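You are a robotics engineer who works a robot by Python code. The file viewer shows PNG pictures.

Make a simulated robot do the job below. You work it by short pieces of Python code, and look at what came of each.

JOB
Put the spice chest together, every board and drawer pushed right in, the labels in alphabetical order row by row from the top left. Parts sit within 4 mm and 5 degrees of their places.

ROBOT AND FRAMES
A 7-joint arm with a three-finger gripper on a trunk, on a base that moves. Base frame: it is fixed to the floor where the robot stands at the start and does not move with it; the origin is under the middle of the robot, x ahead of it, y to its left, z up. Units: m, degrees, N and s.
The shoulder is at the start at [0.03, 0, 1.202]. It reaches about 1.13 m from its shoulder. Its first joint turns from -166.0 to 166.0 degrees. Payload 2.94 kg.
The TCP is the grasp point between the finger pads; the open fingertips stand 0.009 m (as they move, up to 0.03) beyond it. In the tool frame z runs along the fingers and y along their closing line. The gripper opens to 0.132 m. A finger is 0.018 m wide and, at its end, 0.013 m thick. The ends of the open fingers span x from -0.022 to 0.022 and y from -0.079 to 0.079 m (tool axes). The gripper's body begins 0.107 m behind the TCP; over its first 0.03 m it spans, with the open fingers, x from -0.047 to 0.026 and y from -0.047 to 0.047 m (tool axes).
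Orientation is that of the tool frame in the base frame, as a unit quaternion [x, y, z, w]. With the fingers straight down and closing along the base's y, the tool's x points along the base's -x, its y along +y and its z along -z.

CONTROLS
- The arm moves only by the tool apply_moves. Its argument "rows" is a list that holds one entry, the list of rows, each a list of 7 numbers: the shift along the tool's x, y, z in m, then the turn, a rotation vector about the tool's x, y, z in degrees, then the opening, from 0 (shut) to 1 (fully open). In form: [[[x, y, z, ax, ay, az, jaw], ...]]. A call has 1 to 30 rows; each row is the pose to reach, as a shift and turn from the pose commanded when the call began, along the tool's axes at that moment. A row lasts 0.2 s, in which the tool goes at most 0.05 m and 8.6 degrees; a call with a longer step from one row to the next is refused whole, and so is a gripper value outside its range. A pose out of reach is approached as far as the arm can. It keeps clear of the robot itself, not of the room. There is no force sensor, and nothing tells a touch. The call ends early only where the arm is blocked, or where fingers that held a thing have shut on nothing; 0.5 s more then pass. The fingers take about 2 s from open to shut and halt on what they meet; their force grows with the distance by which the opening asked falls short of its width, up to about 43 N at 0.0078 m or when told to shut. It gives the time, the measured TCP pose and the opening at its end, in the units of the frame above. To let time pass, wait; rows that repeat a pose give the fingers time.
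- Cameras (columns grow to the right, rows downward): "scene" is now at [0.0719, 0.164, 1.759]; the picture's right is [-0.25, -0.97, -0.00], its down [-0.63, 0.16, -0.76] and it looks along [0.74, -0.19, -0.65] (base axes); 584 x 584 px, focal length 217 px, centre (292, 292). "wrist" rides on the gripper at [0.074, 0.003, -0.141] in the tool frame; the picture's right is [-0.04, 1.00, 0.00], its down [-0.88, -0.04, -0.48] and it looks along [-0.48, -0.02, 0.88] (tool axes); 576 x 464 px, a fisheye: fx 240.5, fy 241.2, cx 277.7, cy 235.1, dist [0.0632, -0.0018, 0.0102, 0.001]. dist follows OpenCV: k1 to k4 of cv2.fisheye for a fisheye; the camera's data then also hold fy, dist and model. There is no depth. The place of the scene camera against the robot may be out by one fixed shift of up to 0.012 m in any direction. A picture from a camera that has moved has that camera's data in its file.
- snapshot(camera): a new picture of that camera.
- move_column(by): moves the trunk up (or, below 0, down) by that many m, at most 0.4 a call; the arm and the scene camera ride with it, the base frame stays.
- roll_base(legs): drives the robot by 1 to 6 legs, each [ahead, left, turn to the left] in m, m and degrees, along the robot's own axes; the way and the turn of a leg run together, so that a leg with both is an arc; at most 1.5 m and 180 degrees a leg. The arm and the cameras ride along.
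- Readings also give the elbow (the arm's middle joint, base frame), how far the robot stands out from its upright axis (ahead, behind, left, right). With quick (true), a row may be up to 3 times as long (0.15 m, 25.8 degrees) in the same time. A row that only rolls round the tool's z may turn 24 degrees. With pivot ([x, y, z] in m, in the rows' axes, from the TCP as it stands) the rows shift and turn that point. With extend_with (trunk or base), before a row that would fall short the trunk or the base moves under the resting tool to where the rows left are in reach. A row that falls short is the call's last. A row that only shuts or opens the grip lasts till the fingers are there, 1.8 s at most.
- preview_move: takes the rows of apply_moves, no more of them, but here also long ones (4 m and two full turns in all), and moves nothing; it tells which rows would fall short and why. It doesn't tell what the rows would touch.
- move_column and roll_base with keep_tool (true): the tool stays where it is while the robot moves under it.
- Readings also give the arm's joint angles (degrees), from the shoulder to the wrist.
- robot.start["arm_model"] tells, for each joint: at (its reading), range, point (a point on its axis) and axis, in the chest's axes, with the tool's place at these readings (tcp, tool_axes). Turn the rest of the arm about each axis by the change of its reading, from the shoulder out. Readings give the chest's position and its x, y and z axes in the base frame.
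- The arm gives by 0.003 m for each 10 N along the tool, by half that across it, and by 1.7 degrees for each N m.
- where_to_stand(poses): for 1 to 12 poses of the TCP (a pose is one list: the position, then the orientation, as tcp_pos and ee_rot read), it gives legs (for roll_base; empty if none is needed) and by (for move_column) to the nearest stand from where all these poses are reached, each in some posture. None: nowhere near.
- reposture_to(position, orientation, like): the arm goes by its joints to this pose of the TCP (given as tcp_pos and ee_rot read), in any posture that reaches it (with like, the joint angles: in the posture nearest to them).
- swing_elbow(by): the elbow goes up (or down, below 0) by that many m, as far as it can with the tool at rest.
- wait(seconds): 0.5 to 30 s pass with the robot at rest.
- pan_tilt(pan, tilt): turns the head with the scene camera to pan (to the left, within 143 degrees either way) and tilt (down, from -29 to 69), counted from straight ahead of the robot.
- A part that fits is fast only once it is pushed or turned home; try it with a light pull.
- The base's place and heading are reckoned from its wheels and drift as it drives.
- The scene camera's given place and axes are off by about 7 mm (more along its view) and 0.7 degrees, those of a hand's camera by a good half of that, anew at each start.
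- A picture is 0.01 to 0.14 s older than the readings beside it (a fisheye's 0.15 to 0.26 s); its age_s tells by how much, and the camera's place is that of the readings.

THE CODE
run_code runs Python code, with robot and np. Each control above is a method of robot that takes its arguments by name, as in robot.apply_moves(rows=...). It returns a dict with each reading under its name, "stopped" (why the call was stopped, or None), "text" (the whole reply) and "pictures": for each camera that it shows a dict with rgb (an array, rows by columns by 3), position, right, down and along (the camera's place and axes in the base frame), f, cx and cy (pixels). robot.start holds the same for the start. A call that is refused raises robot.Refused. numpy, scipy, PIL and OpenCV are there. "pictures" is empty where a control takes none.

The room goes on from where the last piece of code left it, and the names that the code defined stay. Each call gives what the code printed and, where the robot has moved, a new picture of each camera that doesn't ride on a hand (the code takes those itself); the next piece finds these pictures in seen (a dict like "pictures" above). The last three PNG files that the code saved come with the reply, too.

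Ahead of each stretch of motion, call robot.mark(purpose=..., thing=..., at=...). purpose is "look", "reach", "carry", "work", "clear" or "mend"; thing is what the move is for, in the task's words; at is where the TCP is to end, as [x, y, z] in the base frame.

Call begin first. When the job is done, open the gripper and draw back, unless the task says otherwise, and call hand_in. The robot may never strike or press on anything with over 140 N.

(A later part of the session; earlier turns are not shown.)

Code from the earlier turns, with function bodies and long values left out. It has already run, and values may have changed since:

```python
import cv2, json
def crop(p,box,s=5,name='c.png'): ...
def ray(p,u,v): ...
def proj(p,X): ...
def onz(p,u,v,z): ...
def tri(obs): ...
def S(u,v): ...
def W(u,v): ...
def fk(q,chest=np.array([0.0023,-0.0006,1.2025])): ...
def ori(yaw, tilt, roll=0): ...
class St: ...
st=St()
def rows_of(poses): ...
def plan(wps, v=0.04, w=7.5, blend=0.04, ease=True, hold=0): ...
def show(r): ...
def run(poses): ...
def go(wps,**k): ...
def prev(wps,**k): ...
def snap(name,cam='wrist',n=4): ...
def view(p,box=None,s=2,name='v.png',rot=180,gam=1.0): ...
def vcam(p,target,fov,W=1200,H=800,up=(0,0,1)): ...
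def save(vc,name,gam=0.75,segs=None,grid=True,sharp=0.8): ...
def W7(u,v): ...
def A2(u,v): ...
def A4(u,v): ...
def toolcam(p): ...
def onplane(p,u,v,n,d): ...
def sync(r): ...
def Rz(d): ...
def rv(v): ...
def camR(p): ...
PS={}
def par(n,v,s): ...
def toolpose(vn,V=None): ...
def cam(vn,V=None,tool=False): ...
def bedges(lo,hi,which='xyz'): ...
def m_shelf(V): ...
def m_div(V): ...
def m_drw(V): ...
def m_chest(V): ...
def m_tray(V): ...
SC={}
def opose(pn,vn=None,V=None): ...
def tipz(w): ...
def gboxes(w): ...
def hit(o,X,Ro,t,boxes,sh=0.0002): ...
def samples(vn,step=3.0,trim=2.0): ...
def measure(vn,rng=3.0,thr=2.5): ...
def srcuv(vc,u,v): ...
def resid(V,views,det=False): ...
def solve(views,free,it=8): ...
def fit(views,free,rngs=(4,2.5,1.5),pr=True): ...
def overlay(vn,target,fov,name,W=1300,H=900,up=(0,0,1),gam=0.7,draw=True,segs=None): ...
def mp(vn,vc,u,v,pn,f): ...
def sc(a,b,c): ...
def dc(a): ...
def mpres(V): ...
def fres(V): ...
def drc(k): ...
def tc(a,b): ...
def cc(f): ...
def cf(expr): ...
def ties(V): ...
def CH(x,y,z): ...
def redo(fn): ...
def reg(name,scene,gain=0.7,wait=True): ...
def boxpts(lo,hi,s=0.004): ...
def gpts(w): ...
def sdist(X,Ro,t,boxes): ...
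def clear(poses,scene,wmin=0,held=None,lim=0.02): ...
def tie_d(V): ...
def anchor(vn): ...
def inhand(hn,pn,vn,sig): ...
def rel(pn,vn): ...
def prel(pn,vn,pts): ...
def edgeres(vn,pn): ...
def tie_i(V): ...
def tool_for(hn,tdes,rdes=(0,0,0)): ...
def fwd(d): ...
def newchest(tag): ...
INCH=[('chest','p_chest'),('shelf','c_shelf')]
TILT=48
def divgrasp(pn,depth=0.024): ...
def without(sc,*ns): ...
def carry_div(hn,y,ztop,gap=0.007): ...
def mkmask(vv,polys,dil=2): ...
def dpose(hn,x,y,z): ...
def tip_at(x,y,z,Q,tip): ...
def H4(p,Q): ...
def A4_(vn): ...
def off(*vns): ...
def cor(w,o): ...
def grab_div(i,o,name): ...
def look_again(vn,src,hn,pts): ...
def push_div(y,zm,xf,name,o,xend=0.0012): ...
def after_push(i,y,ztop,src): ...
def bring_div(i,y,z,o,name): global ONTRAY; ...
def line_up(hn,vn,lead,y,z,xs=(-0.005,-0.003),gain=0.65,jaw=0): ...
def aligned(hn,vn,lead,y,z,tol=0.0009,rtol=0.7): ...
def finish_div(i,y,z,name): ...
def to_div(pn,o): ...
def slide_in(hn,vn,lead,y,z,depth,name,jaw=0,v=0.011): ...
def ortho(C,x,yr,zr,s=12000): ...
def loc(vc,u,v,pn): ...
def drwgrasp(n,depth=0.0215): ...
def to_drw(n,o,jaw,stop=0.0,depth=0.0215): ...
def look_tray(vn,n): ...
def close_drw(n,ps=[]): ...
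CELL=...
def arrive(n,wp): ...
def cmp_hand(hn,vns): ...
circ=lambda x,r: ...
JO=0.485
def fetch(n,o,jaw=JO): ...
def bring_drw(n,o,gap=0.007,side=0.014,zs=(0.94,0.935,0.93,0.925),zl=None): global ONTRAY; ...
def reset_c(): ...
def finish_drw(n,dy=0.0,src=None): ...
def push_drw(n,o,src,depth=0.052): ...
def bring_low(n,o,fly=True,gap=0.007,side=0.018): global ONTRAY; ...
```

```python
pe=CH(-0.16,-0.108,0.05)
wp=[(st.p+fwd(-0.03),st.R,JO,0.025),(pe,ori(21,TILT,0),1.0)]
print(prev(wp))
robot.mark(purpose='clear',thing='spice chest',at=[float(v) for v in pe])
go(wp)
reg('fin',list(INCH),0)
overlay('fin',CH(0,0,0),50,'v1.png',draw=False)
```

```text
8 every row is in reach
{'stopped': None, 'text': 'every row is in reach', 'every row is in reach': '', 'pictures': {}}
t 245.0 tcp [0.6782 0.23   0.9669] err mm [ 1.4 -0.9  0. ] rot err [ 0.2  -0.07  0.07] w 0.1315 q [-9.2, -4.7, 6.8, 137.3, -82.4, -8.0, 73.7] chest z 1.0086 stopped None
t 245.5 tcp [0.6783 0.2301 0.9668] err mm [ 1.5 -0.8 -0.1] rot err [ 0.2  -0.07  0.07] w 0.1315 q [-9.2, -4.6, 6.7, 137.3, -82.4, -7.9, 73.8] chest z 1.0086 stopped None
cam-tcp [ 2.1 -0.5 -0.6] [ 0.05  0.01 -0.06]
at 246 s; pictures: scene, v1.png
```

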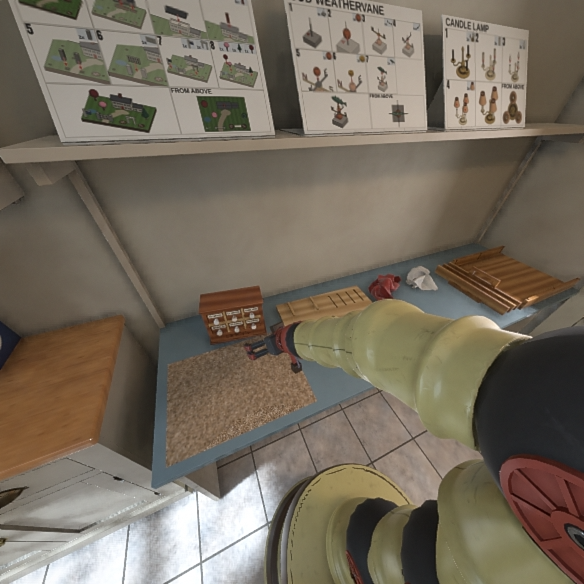

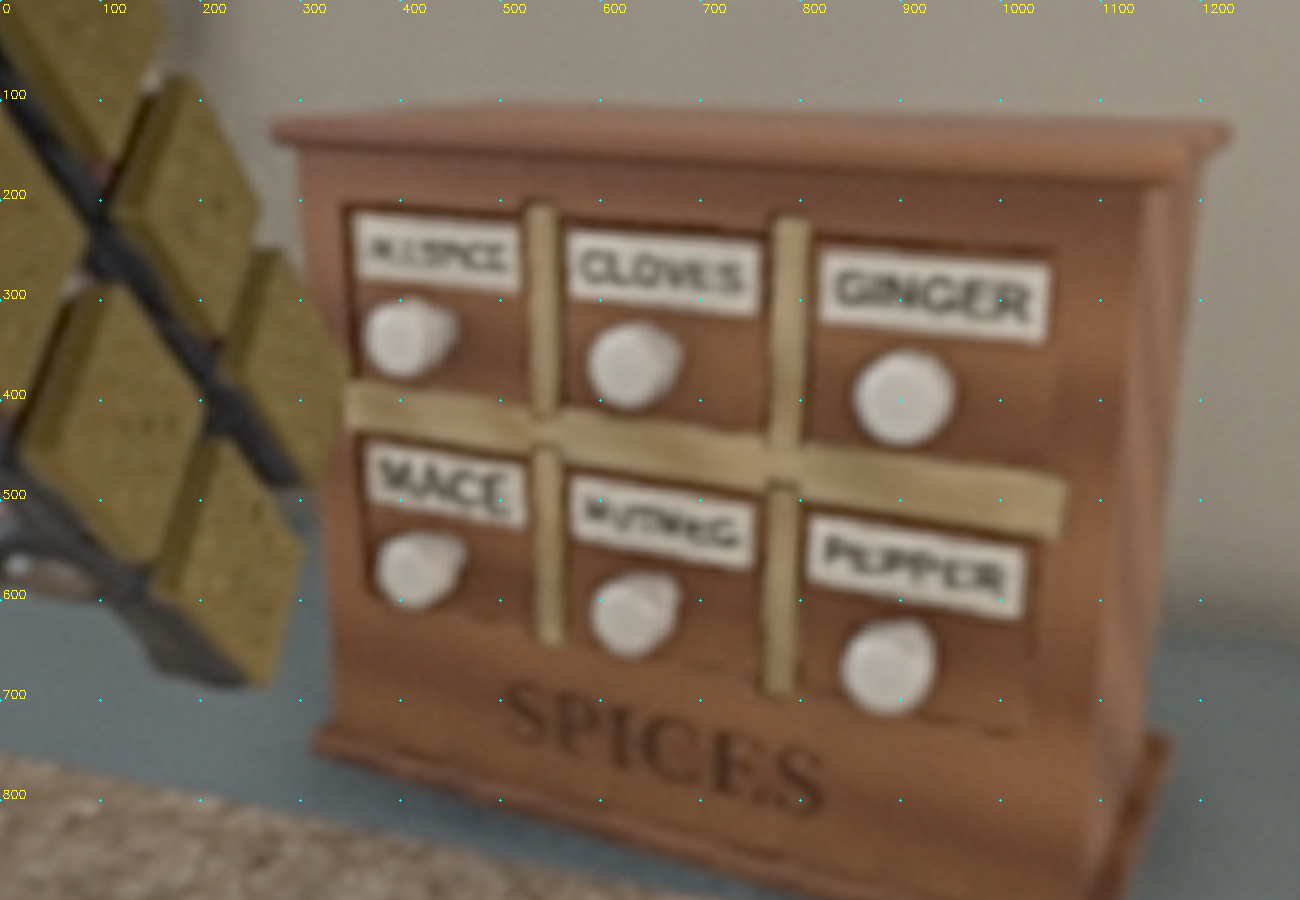

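```python
reset_c()
SC['gpep']=list(SC['gpep'])+[s for s in INCH if s[1]!='c_pep']
for vn in ('fin','gpep'):
    PS['v_'+vn]=np.array([.003,.003,.002,.3,.3,.4])
    fit([vn],['v_'+vn],(3,2,1.5))
def lab(vn,y0,z0,x=0.0,s=4000):
    C=cam(vn); Ro,t=opose('p_chest',vn)
    ys=y0+np.arange(0.030,-0.030,-1/s); zs=z0+np.arange(0.0125,-0.0125,-1/s)
    Y,Z=np.meshgrid(ys,zs); Pn=np.stack([np.full(Y.size,x),Y.ravel(),Z.ravel()],1)@Ro.T+t
    uv=np.array([proj(C,q) for q in Pn]) if False else np.asarray(proj(C,Pn))
    if uv.shape[0]==2: uv=uv.T
    im=cv2.remap(C['rgb'].astype(np.float32),uv[:,0].reshape(Y.shape).astype(np.float32),uv[:,1].reshape(Y.shape).astype(np.float32),cv2.INTER_CUBIC)
    return im
cells={'all':(.0654,.0435),'clo':(-.0008,.0435),'gin':(-.0664,.0435),'mac':(.0647,-.020),'nut':(-.0008,-.020),'pep':(-.0675,-.020)}
def ncc(a,b):
    a=cv2.GaussianBlur(a,(0,0),3);b=cv2.GaussianBlur(b,(0,0),3)
    a=a-a.mean((0,1));b=b-b.mean((0,1));return (a*b).sum()/np.sqrt((a*a).sum()*(b*b).sum())
xs=np.arange(-0.008,0.0081,0.0005)
for n,(y0,z0) in list(cells.items())+[('SPICES',(0,-0.078)),('cross1',(0.033,0.0)),('cross2',(-0.033,0.006))]:
    other='gpep' if n!='pep' else 'wpep'
    sl=slice(None) if n!='pep' else slice(120,None)
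    sc_=[ncc(lab('fin',y0,z0,x)[:,sl],lab(other,y0,z0,x)[:,sl]) for x in xs]
    print(n,other,'depth mm',round(1000*xs[int(np.argmax(sc_))],1),'ncc',round(float(max(sc_)),3))
ps=robot.snapshot(camera='scene')['pictures']['scene']
view(ps,(150,230,450,430),4,'v2.png',0,0.85)
```

```text
v_fin [-0.0009  0.001  -0.0005 -0.0022 -0.1627  0.0725] +- [0.0005 0.0004 0.0006 0.0779 0.2169 0.1126]
{('fin', 'p_chest'): (122, 0.34), ('fin', 'c_shelf'): (71, 0.42), ('fin', 'c_d1'): (11, 0.5), ('fin', 'c_d2'): (21, 0.35), ('fin', 'c_d3'): (14, 0.36), ('fin', 'c_d4'): (31, 0.36), ('fin', 'c_all'): (13, 0.6), ('fin', 'c_clo'): (51, 0.36), ('fin', 'c_gin'): (58, 0.27), ('fin', 'c_mac'): (46, 0.48), ('fin', 'c_nut'): (51, 0.51), ('fin', 'c_pep'): (41, 0.6)}
v_gpep [-0.0013 -0.     -0.      0.1571  0.0041  0.1328] +- [0.0002 0.0003 0.0002 0.0197 0.0542 0.0332]
{('gpep', 'p_tray'): (216, 0.12), ('gpep', 'h_pep'): (136, 0.18), ('gpep', 'p_chest'): (102, 0.21), ('gpep', 'c_shelf'): (52, 0.29), ('gpep', 'c_d1'): (9, 0.45), ('gpep', 'c_d2'): (19, 0.11), ('gpep', 'c_d3'): (10, 0.52), ('gpep', 'c_d4'): (7, 0.46), ('gpep', 'c_all'): (34, 0.42), ('gpep', 'c_clo'): (34, 0.47), ('gpep', 'c_gin'): (36, 0.45), ('gpep', 'c_mac'): (38, 0.5), ('gpep', 'c_nut'): (48, 0.62)}
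all gpep depth mm 0.5 ncc 0.783
clo gpep depth mm 1.5 ncc 0.752
gin gpep depth mm 1.0 ncc 0.599
mac gpep depth mm 0.0 ncc 0.914
nut gpep depth mm 0.0 ncc 0.955
pep wpep depth mm 0.5 ncc 0.955
SPICES gpep depth mm -0.5 ncc 0.957
cross1 gpep depth mm -0.5 ncc 0.893
cross2 gpep depth mm -1.5 ncc 0.59
at 246 s; pictures: v2.png
```

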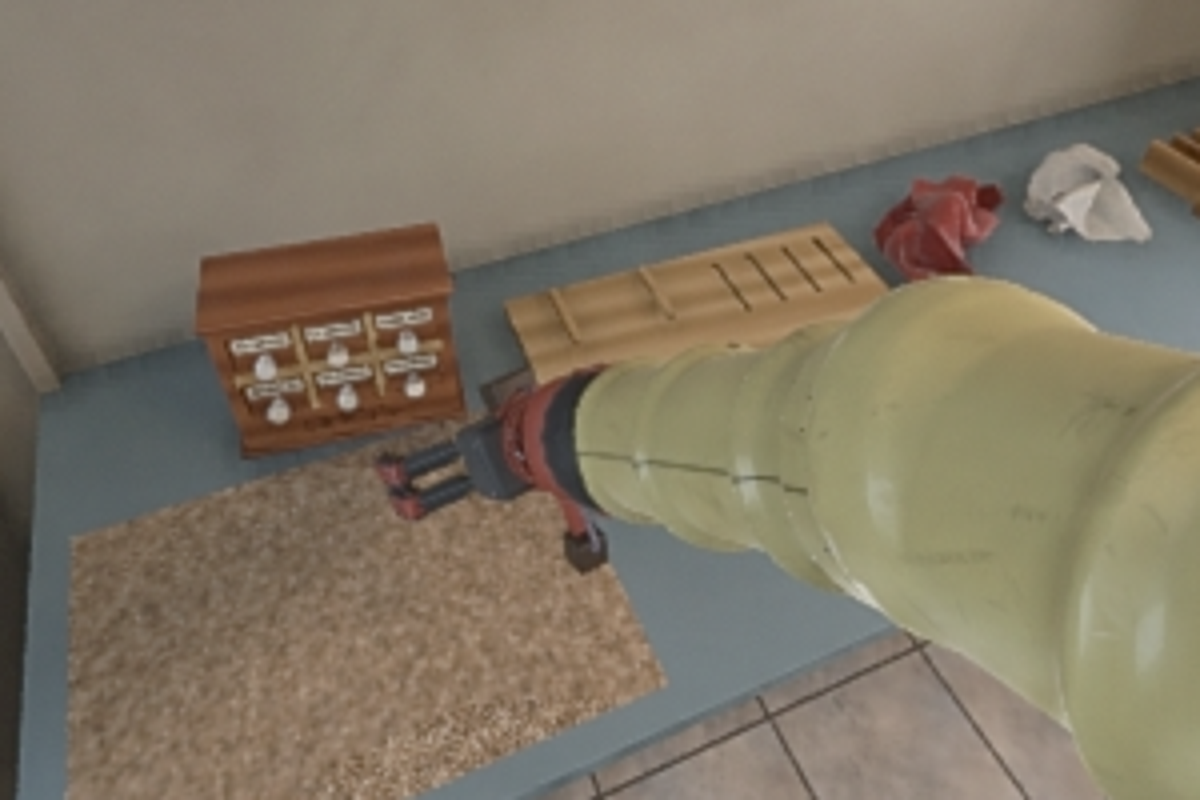

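Request:
hand_in()

```text
Handed in.
```

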